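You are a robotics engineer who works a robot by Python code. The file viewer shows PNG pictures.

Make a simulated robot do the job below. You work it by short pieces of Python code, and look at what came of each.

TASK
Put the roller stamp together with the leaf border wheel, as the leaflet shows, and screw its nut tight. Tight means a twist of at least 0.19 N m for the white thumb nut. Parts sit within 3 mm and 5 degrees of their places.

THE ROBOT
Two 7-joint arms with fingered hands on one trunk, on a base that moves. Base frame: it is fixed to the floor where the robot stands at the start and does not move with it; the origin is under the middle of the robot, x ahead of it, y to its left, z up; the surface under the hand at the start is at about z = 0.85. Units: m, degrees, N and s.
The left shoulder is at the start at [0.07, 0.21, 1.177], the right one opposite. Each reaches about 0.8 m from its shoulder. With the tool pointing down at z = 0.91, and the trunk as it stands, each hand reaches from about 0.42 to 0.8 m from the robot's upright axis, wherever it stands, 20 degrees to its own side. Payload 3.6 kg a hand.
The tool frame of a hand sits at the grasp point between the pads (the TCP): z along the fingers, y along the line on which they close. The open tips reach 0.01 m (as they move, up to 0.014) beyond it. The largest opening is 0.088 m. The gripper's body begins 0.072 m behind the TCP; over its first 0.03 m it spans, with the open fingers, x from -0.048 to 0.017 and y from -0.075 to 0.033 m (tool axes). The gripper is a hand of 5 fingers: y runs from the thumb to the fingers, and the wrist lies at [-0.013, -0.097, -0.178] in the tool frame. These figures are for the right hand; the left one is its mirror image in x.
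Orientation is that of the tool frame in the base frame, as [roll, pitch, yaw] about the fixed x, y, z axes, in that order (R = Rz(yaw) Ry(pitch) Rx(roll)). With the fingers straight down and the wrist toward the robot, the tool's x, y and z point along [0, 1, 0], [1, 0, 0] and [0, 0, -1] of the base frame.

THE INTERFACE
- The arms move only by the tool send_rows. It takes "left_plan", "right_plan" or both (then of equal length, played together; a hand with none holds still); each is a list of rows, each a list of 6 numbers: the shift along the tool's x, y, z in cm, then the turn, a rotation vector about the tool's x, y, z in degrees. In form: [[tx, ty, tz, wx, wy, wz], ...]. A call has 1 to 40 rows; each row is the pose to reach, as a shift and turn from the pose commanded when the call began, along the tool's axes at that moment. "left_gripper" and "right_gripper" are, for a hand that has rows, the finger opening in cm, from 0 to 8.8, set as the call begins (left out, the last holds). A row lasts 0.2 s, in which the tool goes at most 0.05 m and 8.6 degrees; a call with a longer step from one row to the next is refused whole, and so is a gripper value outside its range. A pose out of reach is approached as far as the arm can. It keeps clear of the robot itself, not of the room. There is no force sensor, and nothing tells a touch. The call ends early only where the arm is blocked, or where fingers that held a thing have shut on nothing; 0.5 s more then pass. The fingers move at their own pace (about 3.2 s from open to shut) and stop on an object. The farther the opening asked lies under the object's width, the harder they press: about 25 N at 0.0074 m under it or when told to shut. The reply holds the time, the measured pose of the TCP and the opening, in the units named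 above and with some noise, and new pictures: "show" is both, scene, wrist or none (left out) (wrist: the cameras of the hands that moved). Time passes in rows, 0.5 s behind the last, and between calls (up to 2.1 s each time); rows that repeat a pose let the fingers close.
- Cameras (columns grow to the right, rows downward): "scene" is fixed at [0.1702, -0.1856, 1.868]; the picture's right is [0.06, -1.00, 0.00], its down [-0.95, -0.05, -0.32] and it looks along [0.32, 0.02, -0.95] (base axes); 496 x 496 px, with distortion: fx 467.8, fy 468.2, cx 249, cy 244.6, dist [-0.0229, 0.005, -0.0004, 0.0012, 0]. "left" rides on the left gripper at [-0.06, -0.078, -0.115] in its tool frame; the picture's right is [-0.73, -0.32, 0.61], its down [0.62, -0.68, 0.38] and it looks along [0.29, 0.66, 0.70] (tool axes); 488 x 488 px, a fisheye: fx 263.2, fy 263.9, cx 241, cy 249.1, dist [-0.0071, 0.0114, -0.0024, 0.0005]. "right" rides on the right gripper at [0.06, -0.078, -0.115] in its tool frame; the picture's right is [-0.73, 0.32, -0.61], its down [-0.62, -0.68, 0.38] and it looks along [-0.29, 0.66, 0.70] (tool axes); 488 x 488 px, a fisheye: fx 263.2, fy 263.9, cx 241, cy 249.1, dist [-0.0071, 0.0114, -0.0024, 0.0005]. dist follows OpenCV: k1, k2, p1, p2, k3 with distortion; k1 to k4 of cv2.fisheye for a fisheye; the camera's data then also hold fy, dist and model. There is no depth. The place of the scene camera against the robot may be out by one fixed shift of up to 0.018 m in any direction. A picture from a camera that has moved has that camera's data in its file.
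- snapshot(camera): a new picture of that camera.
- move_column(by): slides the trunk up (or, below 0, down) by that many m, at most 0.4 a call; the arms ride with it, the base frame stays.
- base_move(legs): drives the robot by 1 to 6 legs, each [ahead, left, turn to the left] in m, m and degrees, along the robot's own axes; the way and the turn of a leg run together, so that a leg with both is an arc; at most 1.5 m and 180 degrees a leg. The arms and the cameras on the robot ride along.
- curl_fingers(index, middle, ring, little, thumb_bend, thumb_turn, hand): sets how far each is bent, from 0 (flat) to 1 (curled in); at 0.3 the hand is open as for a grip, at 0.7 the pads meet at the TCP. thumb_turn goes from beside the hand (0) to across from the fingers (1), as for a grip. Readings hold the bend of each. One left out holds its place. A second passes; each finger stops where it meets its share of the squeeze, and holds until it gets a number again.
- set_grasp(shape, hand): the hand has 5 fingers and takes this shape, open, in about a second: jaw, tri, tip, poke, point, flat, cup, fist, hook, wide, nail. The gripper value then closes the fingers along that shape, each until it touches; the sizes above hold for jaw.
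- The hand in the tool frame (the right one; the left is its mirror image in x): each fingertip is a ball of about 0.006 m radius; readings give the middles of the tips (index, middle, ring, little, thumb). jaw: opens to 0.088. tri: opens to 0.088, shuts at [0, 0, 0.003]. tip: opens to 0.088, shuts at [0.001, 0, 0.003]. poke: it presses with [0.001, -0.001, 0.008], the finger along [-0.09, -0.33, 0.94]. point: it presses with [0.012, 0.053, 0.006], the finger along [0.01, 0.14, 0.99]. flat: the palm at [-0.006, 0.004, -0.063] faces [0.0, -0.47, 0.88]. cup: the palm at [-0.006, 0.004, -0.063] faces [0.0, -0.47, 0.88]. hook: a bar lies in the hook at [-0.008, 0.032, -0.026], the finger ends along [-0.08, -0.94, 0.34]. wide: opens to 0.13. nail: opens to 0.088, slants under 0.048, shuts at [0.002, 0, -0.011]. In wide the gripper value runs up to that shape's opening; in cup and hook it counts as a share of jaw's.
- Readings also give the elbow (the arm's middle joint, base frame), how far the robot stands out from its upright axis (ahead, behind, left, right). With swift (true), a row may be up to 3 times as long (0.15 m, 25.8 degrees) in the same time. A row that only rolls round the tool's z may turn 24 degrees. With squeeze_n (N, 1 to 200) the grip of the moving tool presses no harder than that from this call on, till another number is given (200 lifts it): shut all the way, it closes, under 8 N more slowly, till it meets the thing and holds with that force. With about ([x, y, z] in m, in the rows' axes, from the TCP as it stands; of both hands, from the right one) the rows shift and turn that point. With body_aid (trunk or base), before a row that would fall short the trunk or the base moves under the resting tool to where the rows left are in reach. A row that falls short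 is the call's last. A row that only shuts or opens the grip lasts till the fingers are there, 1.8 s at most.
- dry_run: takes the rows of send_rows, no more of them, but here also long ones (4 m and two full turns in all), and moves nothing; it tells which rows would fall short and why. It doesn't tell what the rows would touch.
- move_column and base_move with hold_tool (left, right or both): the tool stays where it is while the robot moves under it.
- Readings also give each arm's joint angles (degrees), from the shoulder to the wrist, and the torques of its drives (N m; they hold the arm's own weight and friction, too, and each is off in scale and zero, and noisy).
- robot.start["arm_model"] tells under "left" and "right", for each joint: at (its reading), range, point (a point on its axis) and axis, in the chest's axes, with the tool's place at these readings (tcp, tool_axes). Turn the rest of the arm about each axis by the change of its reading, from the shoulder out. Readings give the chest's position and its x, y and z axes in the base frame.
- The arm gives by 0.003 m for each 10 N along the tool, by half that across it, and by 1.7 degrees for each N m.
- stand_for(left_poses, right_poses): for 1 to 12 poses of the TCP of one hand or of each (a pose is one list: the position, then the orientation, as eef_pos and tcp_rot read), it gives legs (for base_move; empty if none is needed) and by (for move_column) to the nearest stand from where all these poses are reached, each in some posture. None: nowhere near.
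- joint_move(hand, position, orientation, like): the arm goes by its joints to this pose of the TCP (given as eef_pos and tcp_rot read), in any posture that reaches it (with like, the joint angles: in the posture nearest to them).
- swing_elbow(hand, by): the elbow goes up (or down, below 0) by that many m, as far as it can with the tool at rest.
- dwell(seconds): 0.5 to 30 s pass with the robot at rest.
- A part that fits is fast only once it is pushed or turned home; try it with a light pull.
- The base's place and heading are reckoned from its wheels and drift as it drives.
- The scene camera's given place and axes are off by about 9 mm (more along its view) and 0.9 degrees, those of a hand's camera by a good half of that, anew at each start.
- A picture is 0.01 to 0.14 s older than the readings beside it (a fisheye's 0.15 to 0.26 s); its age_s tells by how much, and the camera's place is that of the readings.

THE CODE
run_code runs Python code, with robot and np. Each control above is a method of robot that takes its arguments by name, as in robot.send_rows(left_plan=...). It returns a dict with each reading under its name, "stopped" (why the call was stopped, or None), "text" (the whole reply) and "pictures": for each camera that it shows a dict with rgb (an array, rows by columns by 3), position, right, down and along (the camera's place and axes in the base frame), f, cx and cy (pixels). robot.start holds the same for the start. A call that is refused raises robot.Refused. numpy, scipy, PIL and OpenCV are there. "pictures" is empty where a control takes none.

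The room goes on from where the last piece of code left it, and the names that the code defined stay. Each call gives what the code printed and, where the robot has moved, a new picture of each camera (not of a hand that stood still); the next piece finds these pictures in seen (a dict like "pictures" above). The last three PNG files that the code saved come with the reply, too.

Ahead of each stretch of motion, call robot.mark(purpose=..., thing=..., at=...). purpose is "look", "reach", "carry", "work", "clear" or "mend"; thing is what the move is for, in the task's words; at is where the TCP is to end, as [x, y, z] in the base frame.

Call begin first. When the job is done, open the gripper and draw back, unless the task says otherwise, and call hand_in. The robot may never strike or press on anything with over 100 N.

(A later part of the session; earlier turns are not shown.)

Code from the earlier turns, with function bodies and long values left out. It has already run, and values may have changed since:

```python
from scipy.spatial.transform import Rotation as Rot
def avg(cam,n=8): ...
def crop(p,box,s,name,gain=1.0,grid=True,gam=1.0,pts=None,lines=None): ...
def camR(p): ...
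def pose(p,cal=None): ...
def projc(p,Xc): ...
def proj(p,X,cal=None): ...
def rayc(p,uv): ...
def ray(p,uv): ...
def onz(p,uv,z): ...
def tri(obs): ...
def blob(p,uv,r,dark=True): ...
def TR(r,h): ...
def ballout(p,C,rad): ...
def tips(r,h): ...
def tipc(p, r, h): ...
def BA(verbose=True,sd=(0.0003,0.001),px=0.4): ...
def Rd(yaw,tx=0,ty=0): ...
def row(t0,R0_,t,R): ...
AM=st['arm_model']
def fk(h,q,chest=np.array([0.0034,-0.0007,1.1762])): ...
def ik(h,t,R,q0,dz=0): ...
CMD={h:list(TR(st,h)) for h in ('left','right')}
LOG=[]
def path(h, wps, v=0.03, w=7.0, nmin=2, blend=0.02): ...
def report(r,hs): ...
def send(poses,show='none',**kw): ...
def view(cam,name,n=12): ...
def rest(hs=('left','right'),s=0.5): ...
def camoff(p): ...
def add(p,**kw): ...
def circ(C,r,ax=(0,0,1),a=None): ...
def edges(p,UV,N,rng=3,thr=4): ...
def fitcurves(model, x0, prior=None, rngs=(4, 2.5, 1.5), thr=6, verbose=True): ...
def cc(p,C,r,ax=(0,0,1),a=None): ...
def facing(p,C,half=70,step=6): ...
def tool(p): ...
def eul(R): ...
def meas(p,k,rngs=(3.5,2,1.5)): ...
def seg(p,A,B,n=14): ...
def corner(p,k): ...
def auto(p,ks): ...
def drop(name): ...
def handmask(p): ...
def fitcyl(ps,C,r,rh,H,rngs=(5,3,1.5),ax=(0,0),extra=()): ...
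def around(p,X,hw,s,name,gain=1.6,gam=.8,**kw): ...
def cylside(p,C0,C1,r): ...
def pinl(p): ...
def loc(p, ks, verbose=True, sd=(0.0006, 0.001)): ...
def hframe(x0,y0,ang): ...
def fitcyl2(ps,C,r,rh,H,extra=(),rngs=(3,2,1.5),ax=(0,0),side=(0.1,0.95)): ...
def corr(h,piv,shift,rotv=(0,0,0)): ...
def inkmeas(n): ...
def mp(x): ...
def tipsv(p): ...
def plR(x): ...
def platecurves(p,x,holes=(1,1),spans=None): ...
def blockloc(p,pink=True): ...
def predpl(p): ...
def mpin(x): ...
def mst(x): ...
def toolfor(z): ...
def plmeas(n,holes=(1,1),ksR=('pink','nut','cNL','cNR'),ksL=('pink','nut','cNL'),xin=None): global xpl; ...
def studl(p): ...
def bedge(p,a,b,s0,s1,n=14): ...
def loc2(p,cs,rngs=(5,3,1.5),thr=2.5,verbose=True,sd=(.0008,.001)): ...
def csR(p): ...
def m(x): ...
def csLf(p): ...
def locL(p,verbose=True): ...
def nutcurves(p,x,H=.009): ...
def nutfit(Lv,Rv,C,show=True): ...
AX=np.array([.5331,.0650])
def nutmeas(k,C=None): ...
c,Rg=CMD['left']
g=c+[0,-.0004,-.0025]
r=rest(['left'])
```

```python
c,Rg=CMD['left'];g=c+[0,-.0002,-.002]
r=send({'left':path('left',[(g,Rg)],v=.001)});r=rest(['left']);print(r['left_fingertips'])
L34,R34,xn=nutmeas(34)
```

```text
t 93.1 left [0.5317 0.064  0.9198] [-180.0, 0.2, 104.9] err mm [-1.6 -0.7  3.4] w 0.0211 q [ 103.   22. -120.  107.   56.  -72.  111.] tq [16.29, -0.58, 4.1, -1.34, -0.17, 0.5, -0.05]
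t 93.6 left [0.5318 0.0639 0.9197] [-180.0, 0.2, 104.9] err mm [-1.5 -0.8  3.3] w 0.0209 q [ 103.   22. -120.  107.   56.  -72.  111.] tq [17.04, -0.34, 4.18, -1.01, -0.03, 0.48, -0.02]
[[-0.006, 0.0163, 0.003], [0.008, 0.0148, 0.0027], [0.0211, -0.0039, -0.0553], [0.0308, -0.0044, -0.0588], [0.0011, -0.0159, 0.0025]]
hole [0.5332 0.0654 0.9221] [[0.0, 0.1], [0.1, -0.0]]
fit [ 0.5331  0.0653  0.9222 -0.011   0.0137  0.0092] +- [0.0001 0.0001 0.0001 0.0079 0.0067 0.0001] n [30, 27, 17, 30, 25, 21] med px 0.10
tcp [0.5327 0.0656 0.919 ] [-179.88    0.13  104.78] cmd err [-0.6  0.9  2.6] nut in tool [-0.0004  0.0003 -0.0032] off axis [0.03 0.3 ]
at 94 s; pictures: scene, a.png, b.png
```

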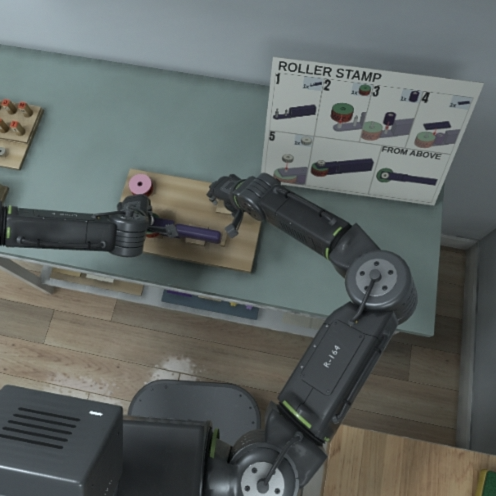

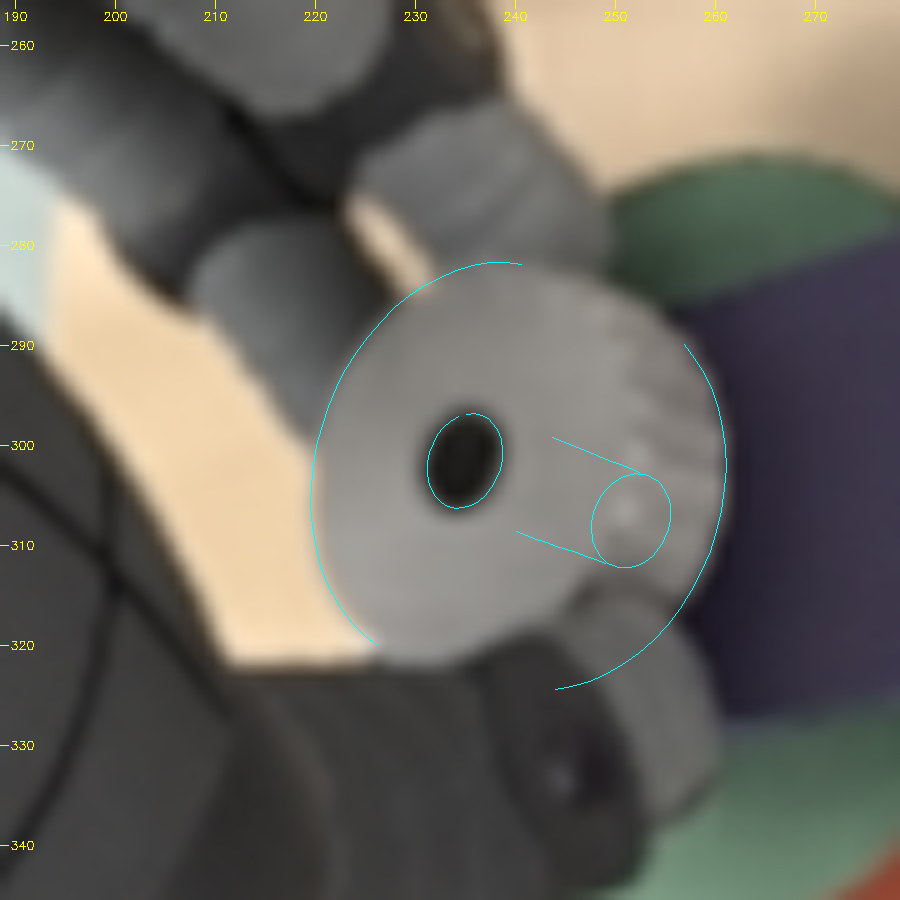

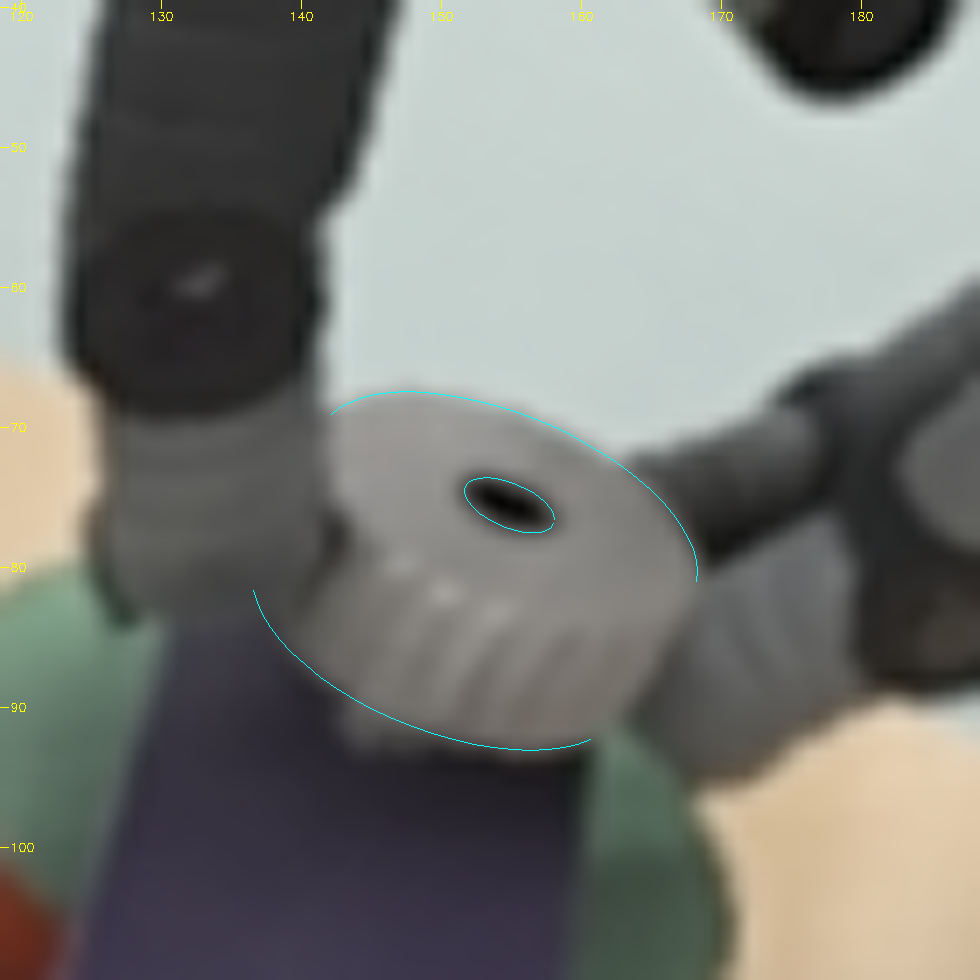

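```python
robot.mark(purpose='work',thing='white thumb nut',at=[0.533,0.065,0.918])
def cen(y): return np.array([np.interp(y,[-30,35,60,105],[.5344,.5346,.5346,.5336]),np.interp(y,[-30,60,105],[.0649,.0648,.0646])])
def curyaw(): return eul(CMD['left'][1])[2]
def turn(y1,z1,step=8.0):
    y0=curyaw();c=CMD['left'][0];n_=max(2,int(np.ceil(abs(y1-y0)/step))+1)
    w=np.ones(n_);w[0]=w[-1]=.5;s=np.cumsum(w)/w.sum();d0=c[:2]-cen(y0)
    return [(np.r_[cen(y0+(y1-y0)*k)+d0*max(0,1-3*k),c[2]+(z1-c[2])*k],Rd(y0+(y1-y0)*k)) for k in s]
print(CMD['left'][0])
ps=turn(-20,0.9168)
r=send({'left':ps});r=rest(['left']);print(r['left_fingertips'],r['text'].split('left joints allow')[-1][:70])
L35,R35,xn=nutmeas(35,np.r_[AX,.9218])
```

```text
[0.5333 0.0647 0.9164]
t 97.5 left [0.5328 0.0656 0.9189] [179.9, -0.1, -19.9] err mm [-1.6  0.7  2.1] w 0.0201 q [ 85.  29. -97.  74. 125. -67. -76.] tq [18.56, -0.53, 4.36, -0.34, 0.54, 0.0, -0.04]
t 98.0 left [0.5326 0.0653 0.9188] [179.9, -0.1, -19.9] err mm [-1.8  0.4  2. ] w 0.0208 q [ 85.  29. -97.  74. 125. -66. -76.] tq [19.81, -0.08, 4.2, -0.51, 0.32, 0.1, 0.02]
[[-0.0059, 0.016, 0.0033], [0.0072, 0.0141, 0.0032], [0.0211, -0.0039, -0.0553], [0.0308, -0.0044, -0.0588], [-0.0007, -0.0148, 0.0017]] time: 98.0
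left_eef_pos: [0.5326, 0.0653, 0.9188]
left_tcp_rot: [179.9
hole [0.5324 0.0639 0.923 ] [[-0.3, 0.2], [-0.2, -0.0]]
fit [0.5324 0.0636 0.9226 0.0265 0.0336 0.0098] +- [0.0001 0.0001 0.0001 0.0196 0.0107 0.0001] n [30, 29, 18, 4, 5, 13] med px 0.24
tcp [0.5324 0.0647 0.9204] [179.21   0.21 -19.85] cmd err [-2.1 -0.2  3.6] nut in tool [ 0.0004  0.001  -0.0022] off axis [-0.69 -1.38]
at 98 s; pictures: scene, left, a.png, b.png
```

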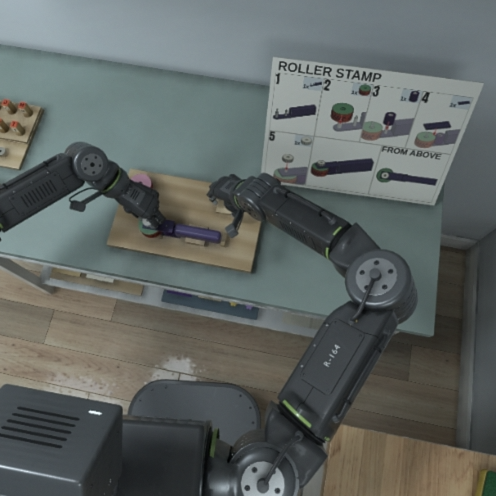

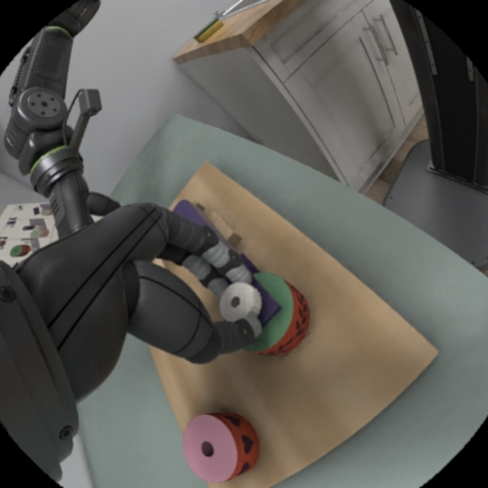

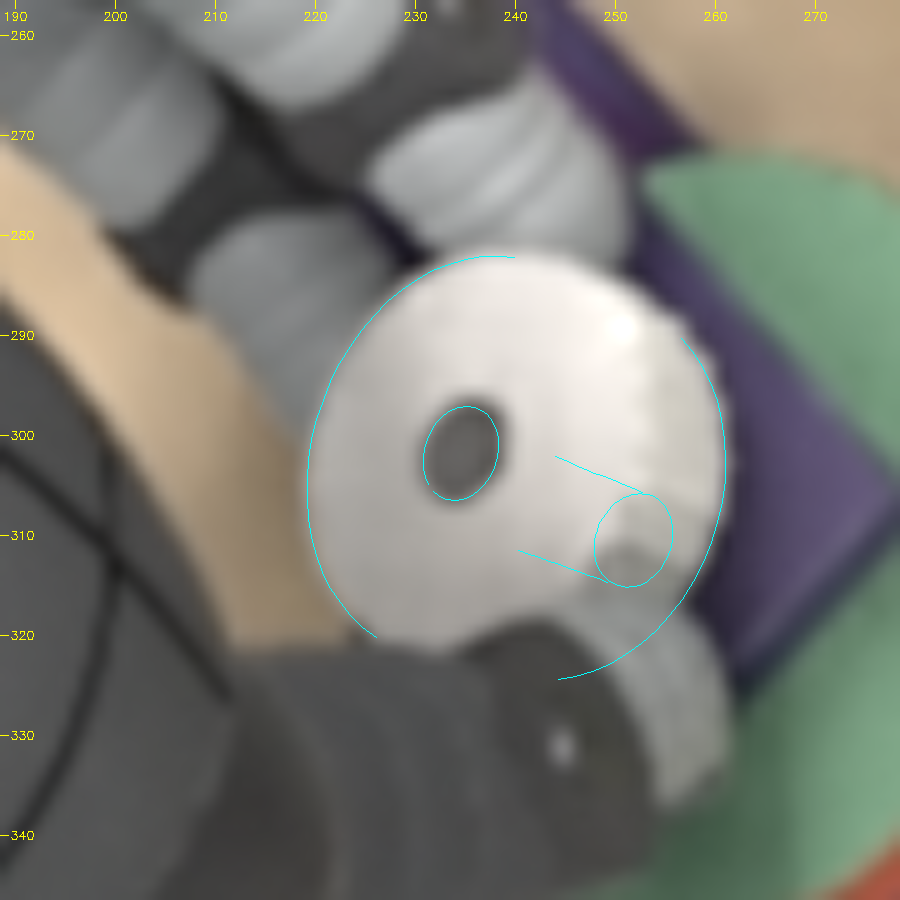

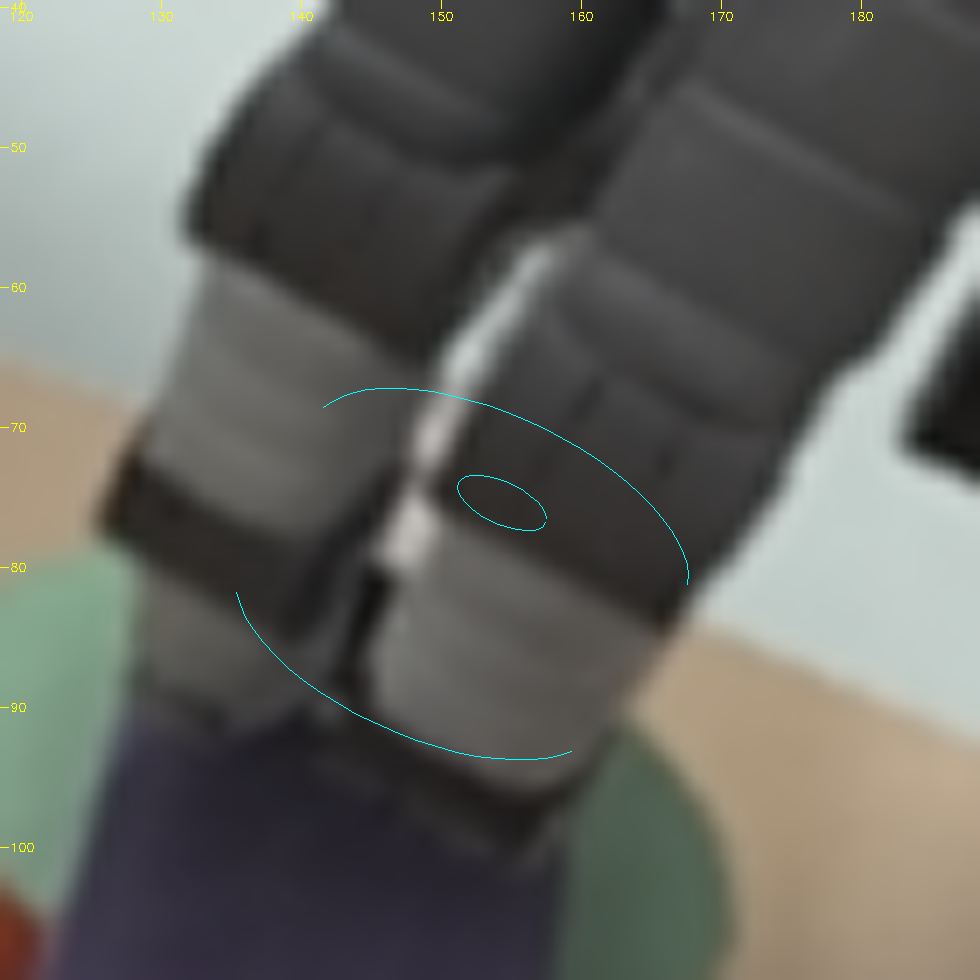

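```python
def back(y1=105,zhi=0.9188,zlo=0.9178):
    r=send({'left':[tuple(CMD['left'])]},left_gripper=3.4)
    assert r['left_width']>0.030 and not r['stopped']
    ps=turn(y1,zlo,8.4);n_=len(ps)
    ps=[(np.r_[t[:2],zhi if i<n_-2 else zlo],R) for i,(t,R) in enumerate(ps)]
    return send({'left':ps})
r=back();r=rest(['left']);print(r['left_fingertips'])
L36,R36,xn=nutmeas(36,np.r_[AX,.9218])
```

```text
t 99.3 left [0.5319 0.0655 0.9183] [180.0, 0.0, -19.9] err mm [-2.5  0.6  1.5] w 0.034 q [ 85.  29. -97.  74. 125. -66. -76.] tq [21.71, 0.66, 4.98, -0.8, 0.54, 0.37, -0.03]
t 103.0 left [0.5331 0.0628 0.918 ] [-179.9, 0.0, 105.2] err mm [-0.5 -1.8  0.2] w 0.0341 q [ 103.   22. -120.  107.   56.  -72.  111.] tq [19.96, 0.29, 4.38, -2.06, -0.53, 0.04, -0.03]
t 103.5 left [0.533  0.0629 0.9179] [-179.9, -0.1, 105.2] err mm [-0.6 -1.7  0.1] w 0.0341 q [ 103.   22. -120.  107.   56.  -72.  110.] tq [18.91, 0.49, 4.81, -1.81, -0.59, 0.13, -0.06]
[[-0.0075, 0.0237, 0.0036], [0.0072, 0.0221, 0.0029], [0.0219, -0.006, -0.0471], [0.0309, -0.0074, -0.0518], [0.0006, -0.0226, 0.0022]]
hole [0.5331 0.0648 0.9216] [[-0.0, -0.1], [-0.1, 0.0]]
fit [ 0.5329  0.0645  0.9218 -0.0073  0.0119  0.0092] +- [0.0001 0.0001 0.0001 0.0084 0.0068 0.0001] n [30, 27, 23, 30, 29, 23] med px 0.11
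tcp [0.5331 0.0653 0.9181] [-179.85   -0.14  105.08] cmd err [-0.5  0.7  0.3] nut in tool [-0.0007 -0.0004 -0.0037] off axis [-0.18 -0.45]
at 103 s; pictures: scene, left, a.png, b.png
```

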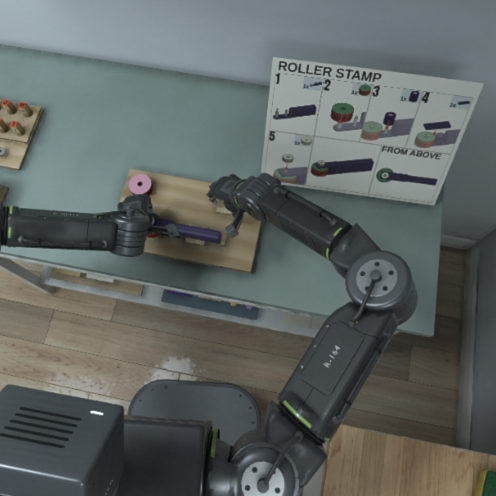

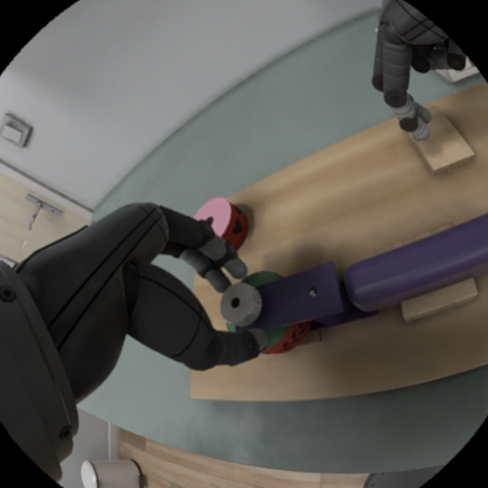

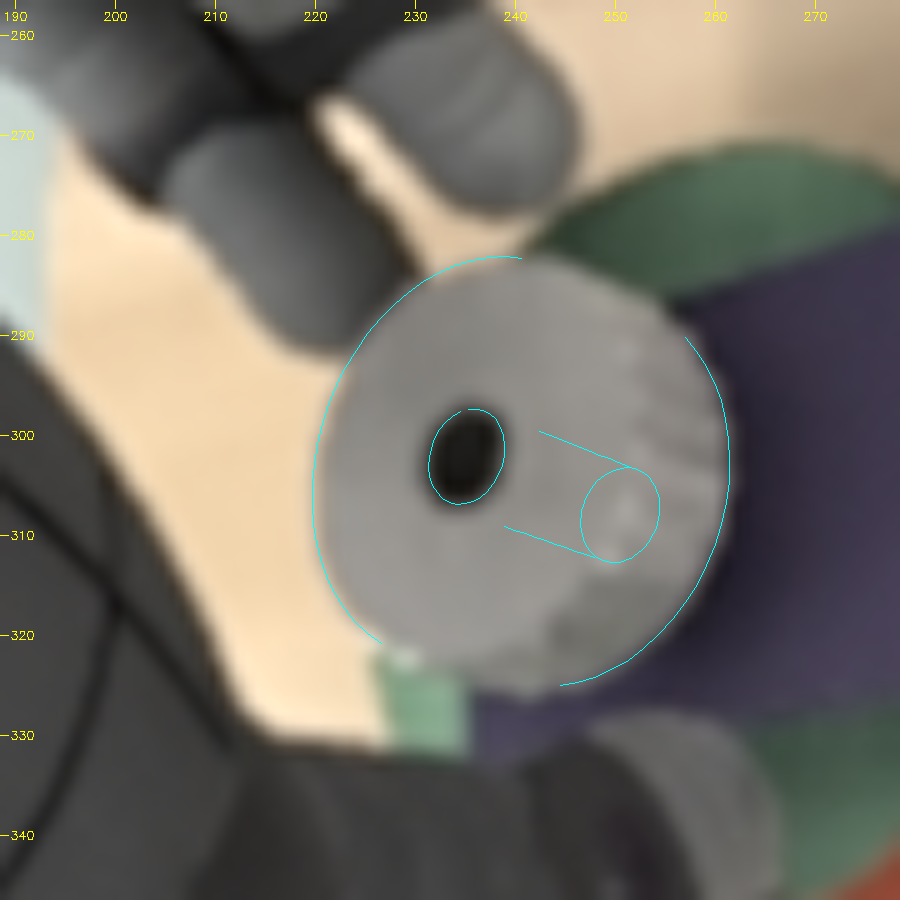

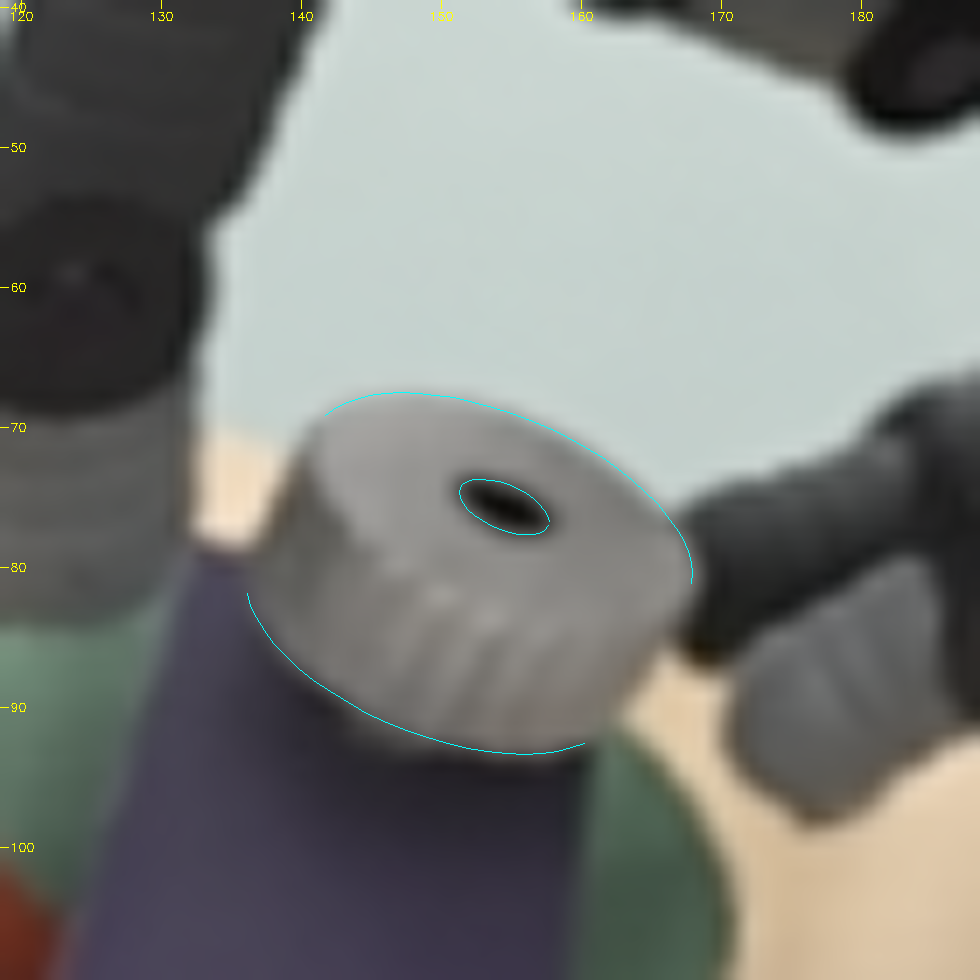

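```python
HIST=[(0,.9222),(125,.9217)];TOT=125;K=36
def stroke(zg,y1=-22,sq=11,press=.001):
    global TOT
    c,Rg=CMD['left'];y0=curyaw()
    r=send({'left':[(np.r_[c[:2],zg],Rg)]*(2 if abs(zg-c[2])>1e-5 else 1)},left_gripper=1.1,squeeze_n=sq)
    assert 0.017<r['left_width']<0.025 and not r['stopped']
    r=send({'left':turn(y1,zg-press,8.2)});TOT+=y0-y1
    print('   tips',r['left_fingertips'][0],r['left_fingertips'][1],r['left_fingertips'][4])
    assert not r['stopped']
    return r
def cycle(zg,znext):
    global K,xn
    stroke(zg);back(105,max(znext,.9185)+.0005,znext);robot_r=rest([]);K+=1
    Lv,Rv,xn=nutmeas(K,np.r_[AX,xn[2]-.0003]);HIST.append((TOT,round(xn[2],5)));return Lv,Rv
Lv,Rv=cycle(.9186,.9184)
Lv,Rv=cycle(.9184,.9181)
print(HIST)
```

```text
t 105.1 left [0.5315 0.0641 0.9196] [-179.9, -0.1, 105.1] err mm [-2.1 -0.5  1. ] w 0.0186 q [ 103.   22. -120.  107.   56.  -72.  111.] tq [19.24, 0.14, 4.83, -1.34, -0.36, 0.23, -0.04]
t 109.6 left [0.533  0.0646 0.9185] [-179.9, 0.1, -22.0] err mm [-1.4 -0.3  0.9] w 0.0186 q [  87.   28. -100.   72.  128.  -67.  -79.] tq [19.69, 0.3, 4.55, -1.35, 0.29, -0.07, -0.05]
   tips [-0.0078, 0.0152, 0.0027] [0.0068, 0.0141, 0.003] [0.0019, -0.0168, 0.0019]
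t 111.2 left [0.5314 0.0646 0.9177] [-179.9, 0.2, -22.0] err mm [-3.  -0.3  0.1] w 0.034 q [  87.   28. -100.   72.  128.  -67.  -79.] tq [21.69, 0.25, 5.09, -0.98, 0.54, 0.36, 0.0]
t 115.1 left [0.5322 0.0642 0.9187] [180.0, -0.1, 104.9] err mm [-1.4 -0.4  0.3] w 0.0342 q [ 102.   23. -119.  107.   55.  -73.  110.] tq [19.88, 0.19, 4.7, -1.97, -0.6, 0.2, -0.02]
hole [0.5331 0.0655 0.9213] [[0.0, 0.0], [0.0, -0.0]]
fit [ 0.5331  0.0654  0.9213 -0.0042  0.0133  0.0093] +- [0.0001 0.0001 0.0001 0.0088 0.0067 0.0001] n [30, 28, 23, 30, 29, 23] med px 0.10
tcp [0.5327 0.0653 0.9192] [-179.95   -0.1   104.92] cmd err [-0.9  0.7  0.8] nut in tool [ 0.      0.0003 -0.0021] off axis [-0.02  0.44]
t 117.0 left [0.5325 0.0641 0.9187] [180.0, -0.2, 104.8] err mm [-1.1 -0.5  0.3] w 0.0209 q [ 102.   23. -119.  107.   55.  -73.  110.] tq [19.58, 0.81, 4.57, -1.76, -0.62, 0.09, -0.05]
t 120.9 left [0.5326 0.0657 0.9174] [179.6, 0.2, -21.9] err mm [-1.8  0.8  0. ] w 0.02 q [ 86.  28. -99.  72. 127. -68. -79.] tq [20.94, -1.19, 4.55, -0.24, 0.75, 0.25, 0.02]
   tips [-0.0064, 0.0147, 0.0028] [0.0066, 0.0154, 0.003] [0.0006, -0.0159, 0.0024]
t 122.5 left [0.533  0.0632 0.9192] [179.8, 0.1, -21.7] err mm [-1.4 -1.7  1.8] w 0.0341 q [ 86.  28. -99.  72. 127. -67. -79.] tq [21.53, 0.48, 5.02, -0.98, 0.52, 0.34, -0.01]
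t 126.7 left [0.5324 0.0643 0.9186] [-179.9, 0.3, 105.1] err mm [-1.2 -0.3  0.5] w 0.0342 q [ 101.   23. -118.  107.   55.  -73.  110.] tq [18.82, 0.0, 4.72, -1.87, -0.7, 0.19, -0.05]
hole [0.533  0.0646 0.921 ] [[-0.0, -0.1], [-0.0, 0.0]]
fit [ 0.5328  0.0642  0.9212 -0.0066  0.0147  0.0093] +- [0.0001 0.0001 0.0001 0.0083 0.0066 0.0001] n [30, 24, 23, 30, 29, 23] med px 0.10
tcp [0.5325 0.0658 0.9181] [-179.85    0.05  105.08] cmd err [-1.1  1.2  0. ] nut in tool [-0.0016 -0.0001 -0.0031] off axis [-0.25 -0.8 ]
[(0, 0.9222), (125, 0.9217), (np.float64(252.0), np.float64(0.92133)), (np.float64(379.0), np.float64(0.92125))]
at 127 s; pictures: scene, a.png, b.png
```

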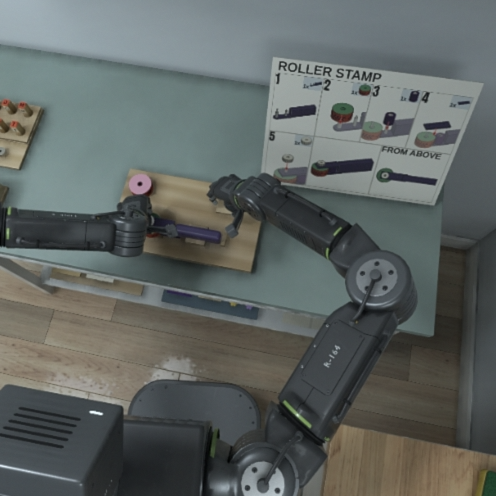

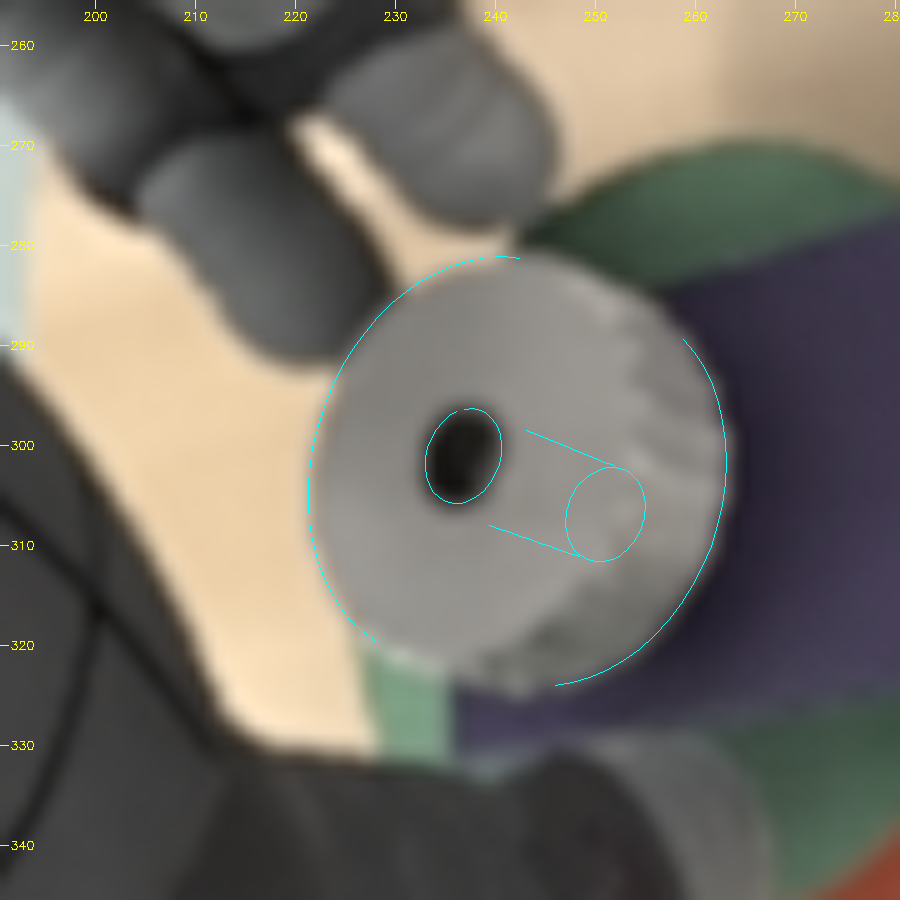

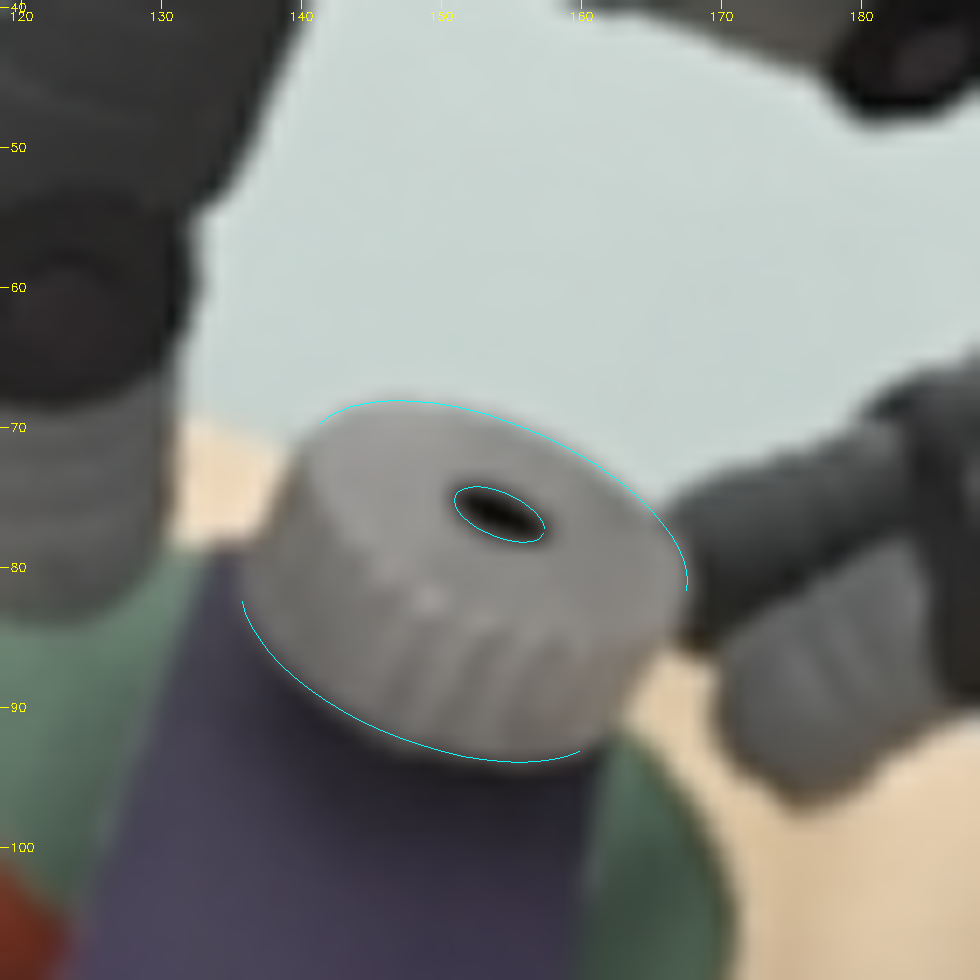

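```python
for zg,zn in ((.9181,.9179),(.9179,.9177),(.9177,.9175),(.9175,.9175)):
    Lv,Rv=cycle(zg,zn)
    if abs(LOG[-4]['left_joint torques'][6])>0.12: print('load');break
print(HIST)
```

```text
t 128.4 left [0.5325 0.0641 0.9182] [-179.9, 0.2, 105.0] err mm [-1.1 -0.5  0.1] w 0.0205 q [ 101.   23. -118.  107.   55.  -73.  110.] tq [19.9, 0.52, 4.92, -1.47, -0.6, 0.12, -0.01]
t 132.4 left [0.5325 0.0648 0.9181] [180.0, 0.2, -22.0] err mm [-1.9 -0.1  1. ] w 0.0208 q [ 86.  28. -99.  72. 127. -67. -79.] tq [20.77, -0.09, 4.29, -0.24, 0.48, 0.1, 0.06]
   tips [-0.0069, 0.0159, 0.0037] [0.008, 0.0159, 0.0019] [-0.0005, -0.0148, 0.0019]
t 134.0 left [0.533  0.0663 0.918 ] [180.0, 0.2, -21.9] err mm [-1.4  1.4  0.9] w 0.0345 q [  86.   28. -100.   72.  127.  -67.  -79.] tq [22.3, 0.07, 5.0, -1.08, 0.5, 0.32, -0.02]
t 137.9 left [0.5314 0.0645 0.9181] [-179.7, -0.1, 104.9] err mm [-2.2 -0.1  0.2] w 0.035 q [ 102.   23. -118.  107.   55.  -73.  110.] tq [19.64, 0.03, 4.62, -2.27, -0.58, 0.03, 0.01]
hole [0.5332 0.0654 0.9206] [[-0.1, -0.2], [-0.2, 0.0]]
fit [ 0.5329  0.0649  0.921  -0.0012  0.0125  0.0092] +- [0.0001 0.0001 0.0001 0.009  0.007  0.0001] n [30, 28, 23, 30, 29, 23] med px 0.11
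tcp [0.5321 0.0655 0.9186] [-179.99   -0.32  104.96] cmd err [-1.5  0.9  0.7] nut in tool [-0.0007  0.0006 -0.0024] off axis [-0.18 -0.09]
t 139.6 left [0.5316 0.065  0.9185] [-179.8, -0.2, 104.9] err mm [-2.   0.4  0.6] w 0.0215 q [ 102.   23. -118.  107.   55.  -73.  110.] tq [19.48, 0.66, 4.66, -1.7, -0.55, 0.07, -0.02]
t 143.6 left [0.533  0.0652 0.9188] [179.7, -0.3, -22.2] err mm [-1.4  0.3  1.9] w 0.0182 q [  88.   28. -101.   72.  129.  -67.  -80.] tq [18.74, -0.09, 3.51, -0.75, 0.31, -0.18, -0.01]
   tips [-0.0067, 0.0156, 0.0042] [0.0069, 0.0144, 0.0023] [0.0001, -0.0147, 0.0024]
t 145.1 left [0.5333 0.0652 0.9172] [-179.9, 0.0, -22.1] err mm [-1.1  0.3  0.3] w 0.0347 q [  88.   28. -101.   72.  128.  -67.  -80.] tq [21.93, 0.38, 5.03, -1.07, 0.48, 0.34, -0.01]
t 148.8 left [0.5312 0.0646 0.9192] [-180.0, 0.0, 104.8] err mm [-2.4  0.   1.5] w 0.0347 q [ 101.   23. -118.  108.   54.  -73.  110.] tq [19.98, 0.53, 4.64, -1.83, -0.54, 0.05, -0.03]
hole [0.5332 0.0655 0.9202] [[0.0, 0.1], [0.1, -0.0]]
fit [ 0.5331  0.0651  0.9203 -0.0104  0.0106  0.0093] +- [0.0001 0.0001 0.0001 0.0086 0.0071 0.0001] n [30, 25, 23, 30, 29, 23] med px 0.11
tcp [0.5309 0.0665 0.9184] [-179.95    0.08  104.82] cmd err [-2.7  1.9  0.7] nut in tool [-0.0019  0.0017 -0.0019] off axis [-0.03  0.14]
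t 150.5 left [0.5305 0.0644 0.9178] [-180.0, -0.1, 104.8] err mm [-3.1 -0.2  0.1] w 0.0226 q [ 101.   23. -118.  107.   54.  -73.  110.] tq [19.78, -0.24, 5.04, -1.56, -0.56, 0.16, -0.01]
t 154.4 left [0.5328 0.0638 0.9181] [179.7, 0.0, -21.8] err mm [-1.6 -1.1  1.4] w 0.0213 q [  87.   28. -100.   72.  128.  -67.  -79.] tq [21.99, -0.43, 4.72, -0.79, 0.9, 0.17, 0.01]
   tips [-0.0083, 0.0157, 0.0028] [0.0083, 0.0147, 0.0014] [-0.0015, -0.0148, 0.0013]
t 156.0 left [0.5331 0.064  0.9179] [179.7, 0.0, -21.8] err mm [-1.3 -0.9  1.2] w 0.0345 q [  87.   28. -100.   72.  128.  -67.  -79.] tq [21.88, 0.59, 5.18, -0.95, 0.51, 0.36, -0.01]
t 160.0 left [0.531  0.0659 0.9204] [179.7, 0.1, 104.9] err mm [-2.6  1.3  2.9] w 0.0345 q [ 102.   23. -119.  108.   55.  -72.  111.] tq [19.65, -0.16, 4.62, -1.57, -0.71, 0.04, 0.0]
hole [0.533  0.0654 0.9199] [[-0.1, -0.2], [-0.1, 0.0]]
fit [ 0.5328  0.0649  0.9202 -0.0116  0.0137  0.0092] +- [0.0001 0.0001 0.0001 0.0096 0.007  0.0001] n [30, 25, 23, 30, 29, 23] med px 0.12
tcp [0.5315 0.0663 0.9184] [179.68   0.08 104.93] cmd err [-2.1  1.7  0.9] nut in tool [-0.0017  0.0009 -0.0018] off axis [-0.29 -0.05]
t 161.7 left [0.5321 0.065  0.9194] [179.7, 0.1, 104.8] err mm [-1.5  0.4  1.9] w 0.0218 q [ 102.   23. -119.  107.   55.  -72.  111.] tq [19.87, 0.19, 4.81, -1.67, -0.48, 0.07, -0.04]
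t 165.6 left [0.5338 0.0654 0.9175] [179.6, 0.0, -22.2] err mm [-0.6  0.5  1. ] w 0.0201 q [  87.   28. -101.   72.  129.  -67.  -80.] tq [21.37, 0.22, 4.38, -1.15, 0.42, -0.02, -0.04]
   tips [-0.0072, 0.0167, 0.0024] [0.0072, 0.0147, 0.0034] [0.002, -0.0147, 0.0021]
t 167.2 left [0.5325 0.0649 0.9183] [179.8, 0.1, -22.0] err mm [-1.9  0.   1.8] w 0.0335 q [  88.   28. -101.   72.  129.  -67.  -80.] tq [21.71, 0.23, 5.15, -1.17, 0.54, 0.33, -0.03]
t 171.1 left [0.5334 0.063  0.9193] [-180.0, 0.1, 105.1] err mm [-0.2 -1.6  1.8] w 0.0335 q [ 102.   23. -119.  107.   55.  -73.  110.] tq [19.95, 0.01, 4.72, -2.14, -0.52, 0.04, 0.01]
hole [0.5332 0.0655 0.9196] [[-0.1, -0.1], [-0.1, 0.0]]
fit [ 0.5329  0.0651  0.9199 -0.0151  0.0168  0.0092] +- [0.0001 0.0001 0.0001 0.009  0.0074 0.0001] n [30, 27, 23, 30, 29, 23] med px 0.11
tcp [0.5322 0.0652 0.9182] [-180.     -0.07  105.12] cmd err [-1.4  0.6  0.7] nut in tool [-0.0003  0.0006 -0.0016] off axis [-0.22  0.09]
[(0, 0.9222), (125, 0.9217), (np.float64(252.0), np.float64(0.92133)), (np.float64(379.0), np.float64(0.92125)), (np.float64(506.0), np.float64(0.92097)), (np.float64(633.0), np.float64(0.9203)), (np.float64(760.0), np.float64(0.92023)), (np.float64(887.0), np.float64(0.91986))]
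at 172 s; pictures: scene, a.png, b.png
```

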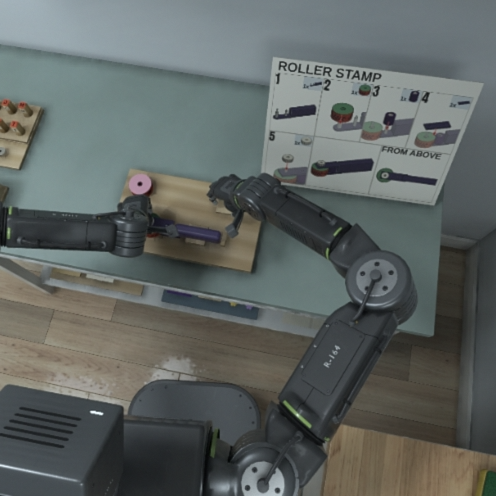

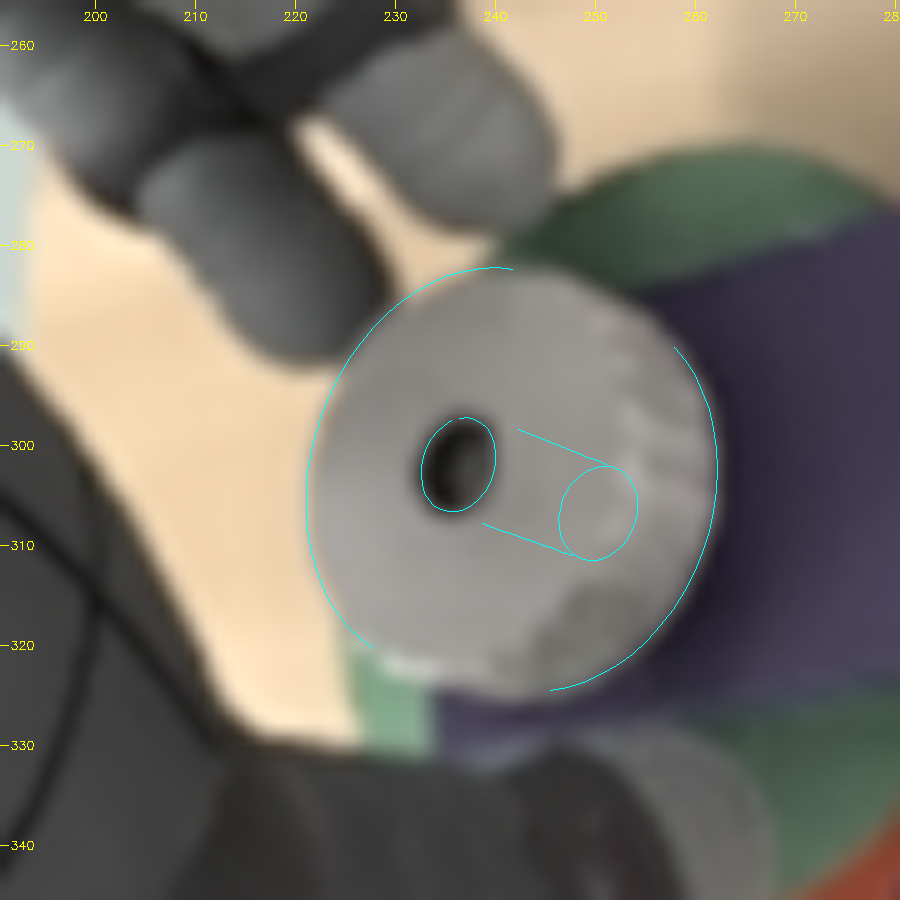

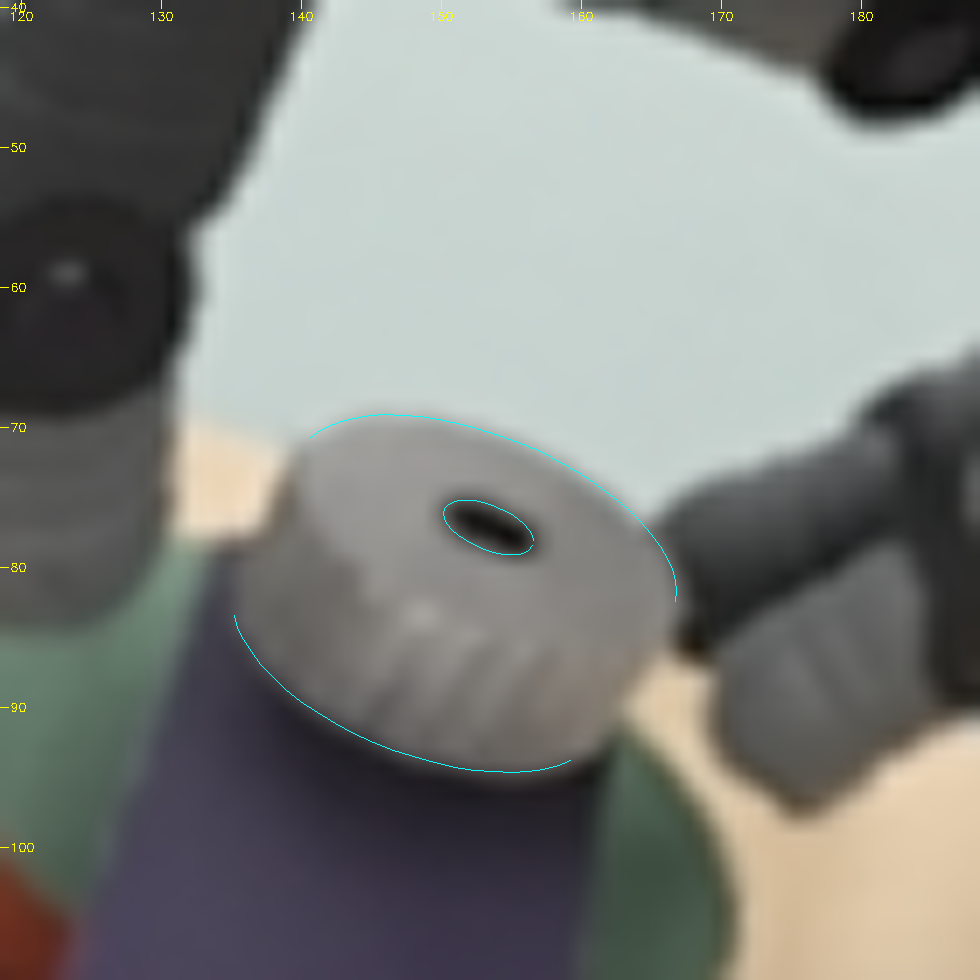

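```python
def wrench(tq,q,h='left'):
    m=AM[h];R=np.eye(3);t=np.zeros(3);J=[];tc=fk(h,q,np.zeros(3))[0]
    for i in range(7):
        p=np.array(m['point'][i]);a=R@np.array(m['axis'][i]);P=R@p+t;J.append(np.r_[np.cross(a,tc-P),a])
        Ri=Rot.from_rotvec(np.array(m['axis'][i])*np.radians(q[i]-m['at'][i])).as_matrix();t=t+R@(p-Ri@p);R=R@Ri
    return np.array(J)
print(wrench(None,[87,28,-100,72,128,-67,-79]))
r=stroke(.9175);r=rest(['left'])
Lv=view('left','Lx');around(Lv,np.r_[AX,.9193],45,10,'a.png',gain=1.2);
```

```text
[[ 0.2552  0.0001  0.4629  0.     -1.      0.0003]
 [ 0.1446  0.475  -0.0074  0.0498  0.0003  0.9987]
 [ 0.1262 -0.2046  0.345  -0.8819 -0.4695  0.0441]
 [-0.2943 -0.2063  0.007  -0.1305  0.1531 -0.9795]
 [-0.1043 -0.1345  0.0917 -0.7034  0.6819  0.2003]
 [ 0.1675 -0.1108  0.01   -0.4703 -0.6579  0.5882]
 [-0.0313  0.0016  0.0073  0.2157  0.5607  0.7995]]
t 172.8 left [0.5336 0.0632 0.919 ] [-180.0, 0.0, 105.0] err mm [ 0.  -1.4  1.5] w 0.0201 q [ 102.   23. -119.  107.   55.  -73.  110.] tq [20.26, 0.91, 4.96, -1.72, -0.68, 0.11, -0.03]
t 176.6 left [0.5318 0.0644 0.918 ] [179.8, -0.1, -21.8] err mm [-2.6 -0.5  1.5] w 0.0186 q [  87.   28. -100.   73.  128.  -67.  -79.] tq [18.9, -0.48, 4.28, -0.55, 0.62, 0.05, -0.03]
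   tips [-0.0076, 0.0164, 0.0031] [0.0077, 0.0152, 0.0022] [0.0001, -0.0151, 0.0023]
t 177.2 left [0.5318 0.0644 0.918 ] [179.8, -0.1, -21.8] err mm [-2.6 -0.5  1.5] w 0.0186 q [  87.   28. -100.   73.  128.  -67.  -79.] tq [19.64, -0.09, 4.35, -0.16, 0.56, 0.11, 0.03]
at 177 s; pictures: scene, left, a.png
```

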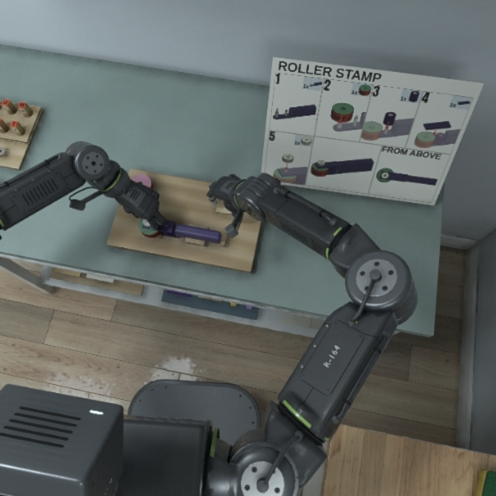

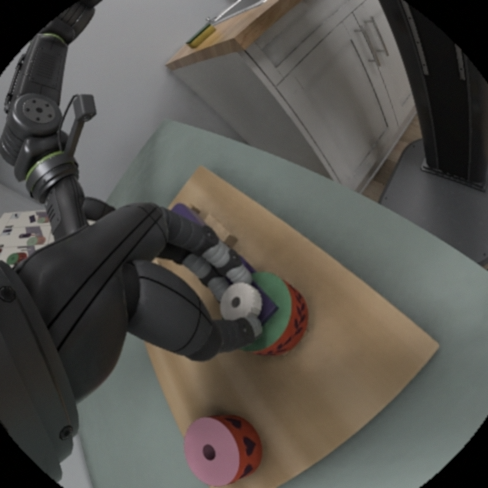

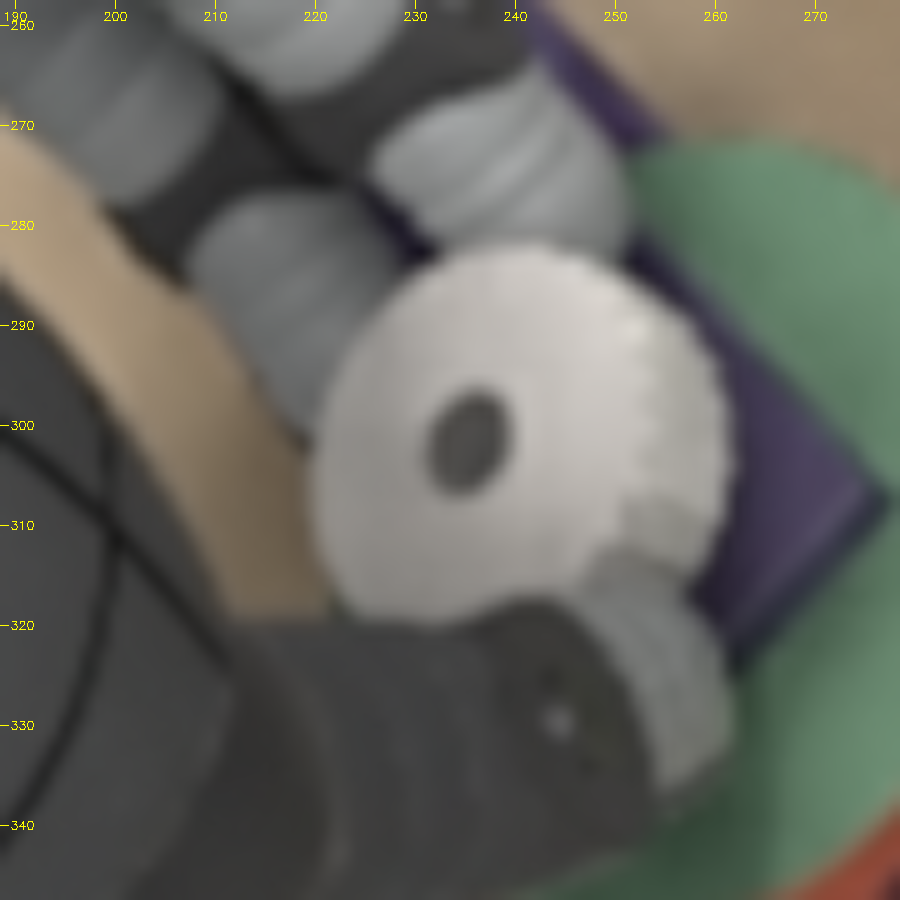

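```python
def nxt(z=.9175):
    global K,xn
    back(105,.919,z);rest([]);K+=1
    Lv,Rv,xn=nutmeas(K,np.r_[AX,xn[2]-.0003]);HIST.append((TOT,round(xn[2],5)));return Lv,Rv
Lv,Rv=nxt()
r=stroke(.9175,press=.0005);r=rest(['left'])
Lv=view('left','Lx');around(Lv,np.r_[AX,.9193],45,10,'c.png',gain=1.2);
```

```text
t 178.8 left [0.5317 0.0651 0.9174] [179.8, -0.1, -21.8] err mm [-2.7  0.2  0.9] w 0.034 q [  87.   28. -100.   73.  128.  -67.  -79.] tq [21.87, 0.51, 4.95, -0.94, 0.54, 0.36, -0.03]
t 182.8 left [0.5311 0.0649 0.9181] [-180.0, 0.1, 104.8] err mm [-2.5  0.3  0.6] w 0.0338 q [ 101.   24. -118.  107.   54.  -73.  110.] tq [18.72, 0.71, 4.83, -2.0, -0.55, 0.14, -0.02]
hole [0.5331 0.0653 0.919 ] [[-0.1, -0.1], [-0.1, 0.0]]
fit [ 0.5328  0.0646  0.9195 -0.0075  0.0219  0.0094] +- [0.0001 0.0001 0.0001 0.0095 0.0084 0.0001] n [30, 25, 23, 30, 29, 23] med px 0.12
tcp [0.5316 0.0664 0.9174] [-179.98    0.19  104.74] cmd err [-2.   1.8 -0.1] nut in tool [-0.002   0.0007 -0.0021] off axis [-0.28 -0.4 ]
t 184.5 left [0.5314 0.065  0.9179] [-180.0, 0.1, 104.8] err mm [-2.2  0.4  0.4] w 0.0202 q [ 101.   24. -118.  107.   54.  -73.  110.] tq [19.87, -0.37, 4.92, -1.35, -0.47, 0.27, -0.02]
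t 188.5 left [0.5339 0.0639 0.9175] [179.7, -0.3, -22.0] err mm [-0.5 -1.   0.5] w 0.0198 q [  88.   28. -101.   73.  129.  -66.  -80.] tq [21.53, 0.42, 4.67, -1.05, 0.54, -0.16, 0.0]
   tips [-0.0064, 0.0163, 0.0029] [0.0082, 0.0138, 0.0032] [0.0009, -0.0142, 0.0018]
t 189.0 left [0.534  0.0639 0.9175] [179.8, -0.3, -22.0] err mm [-0.4 -1.   0.5] w 0.0199 q [  88.   28. -101.   73.  129.  -66.  -80.] tq [20.95, 1.26, 4.59, -0.78, 0.5, -0.06, 0.06]
at 189 s; pictures: scene, a.png, b.png, c.png
```

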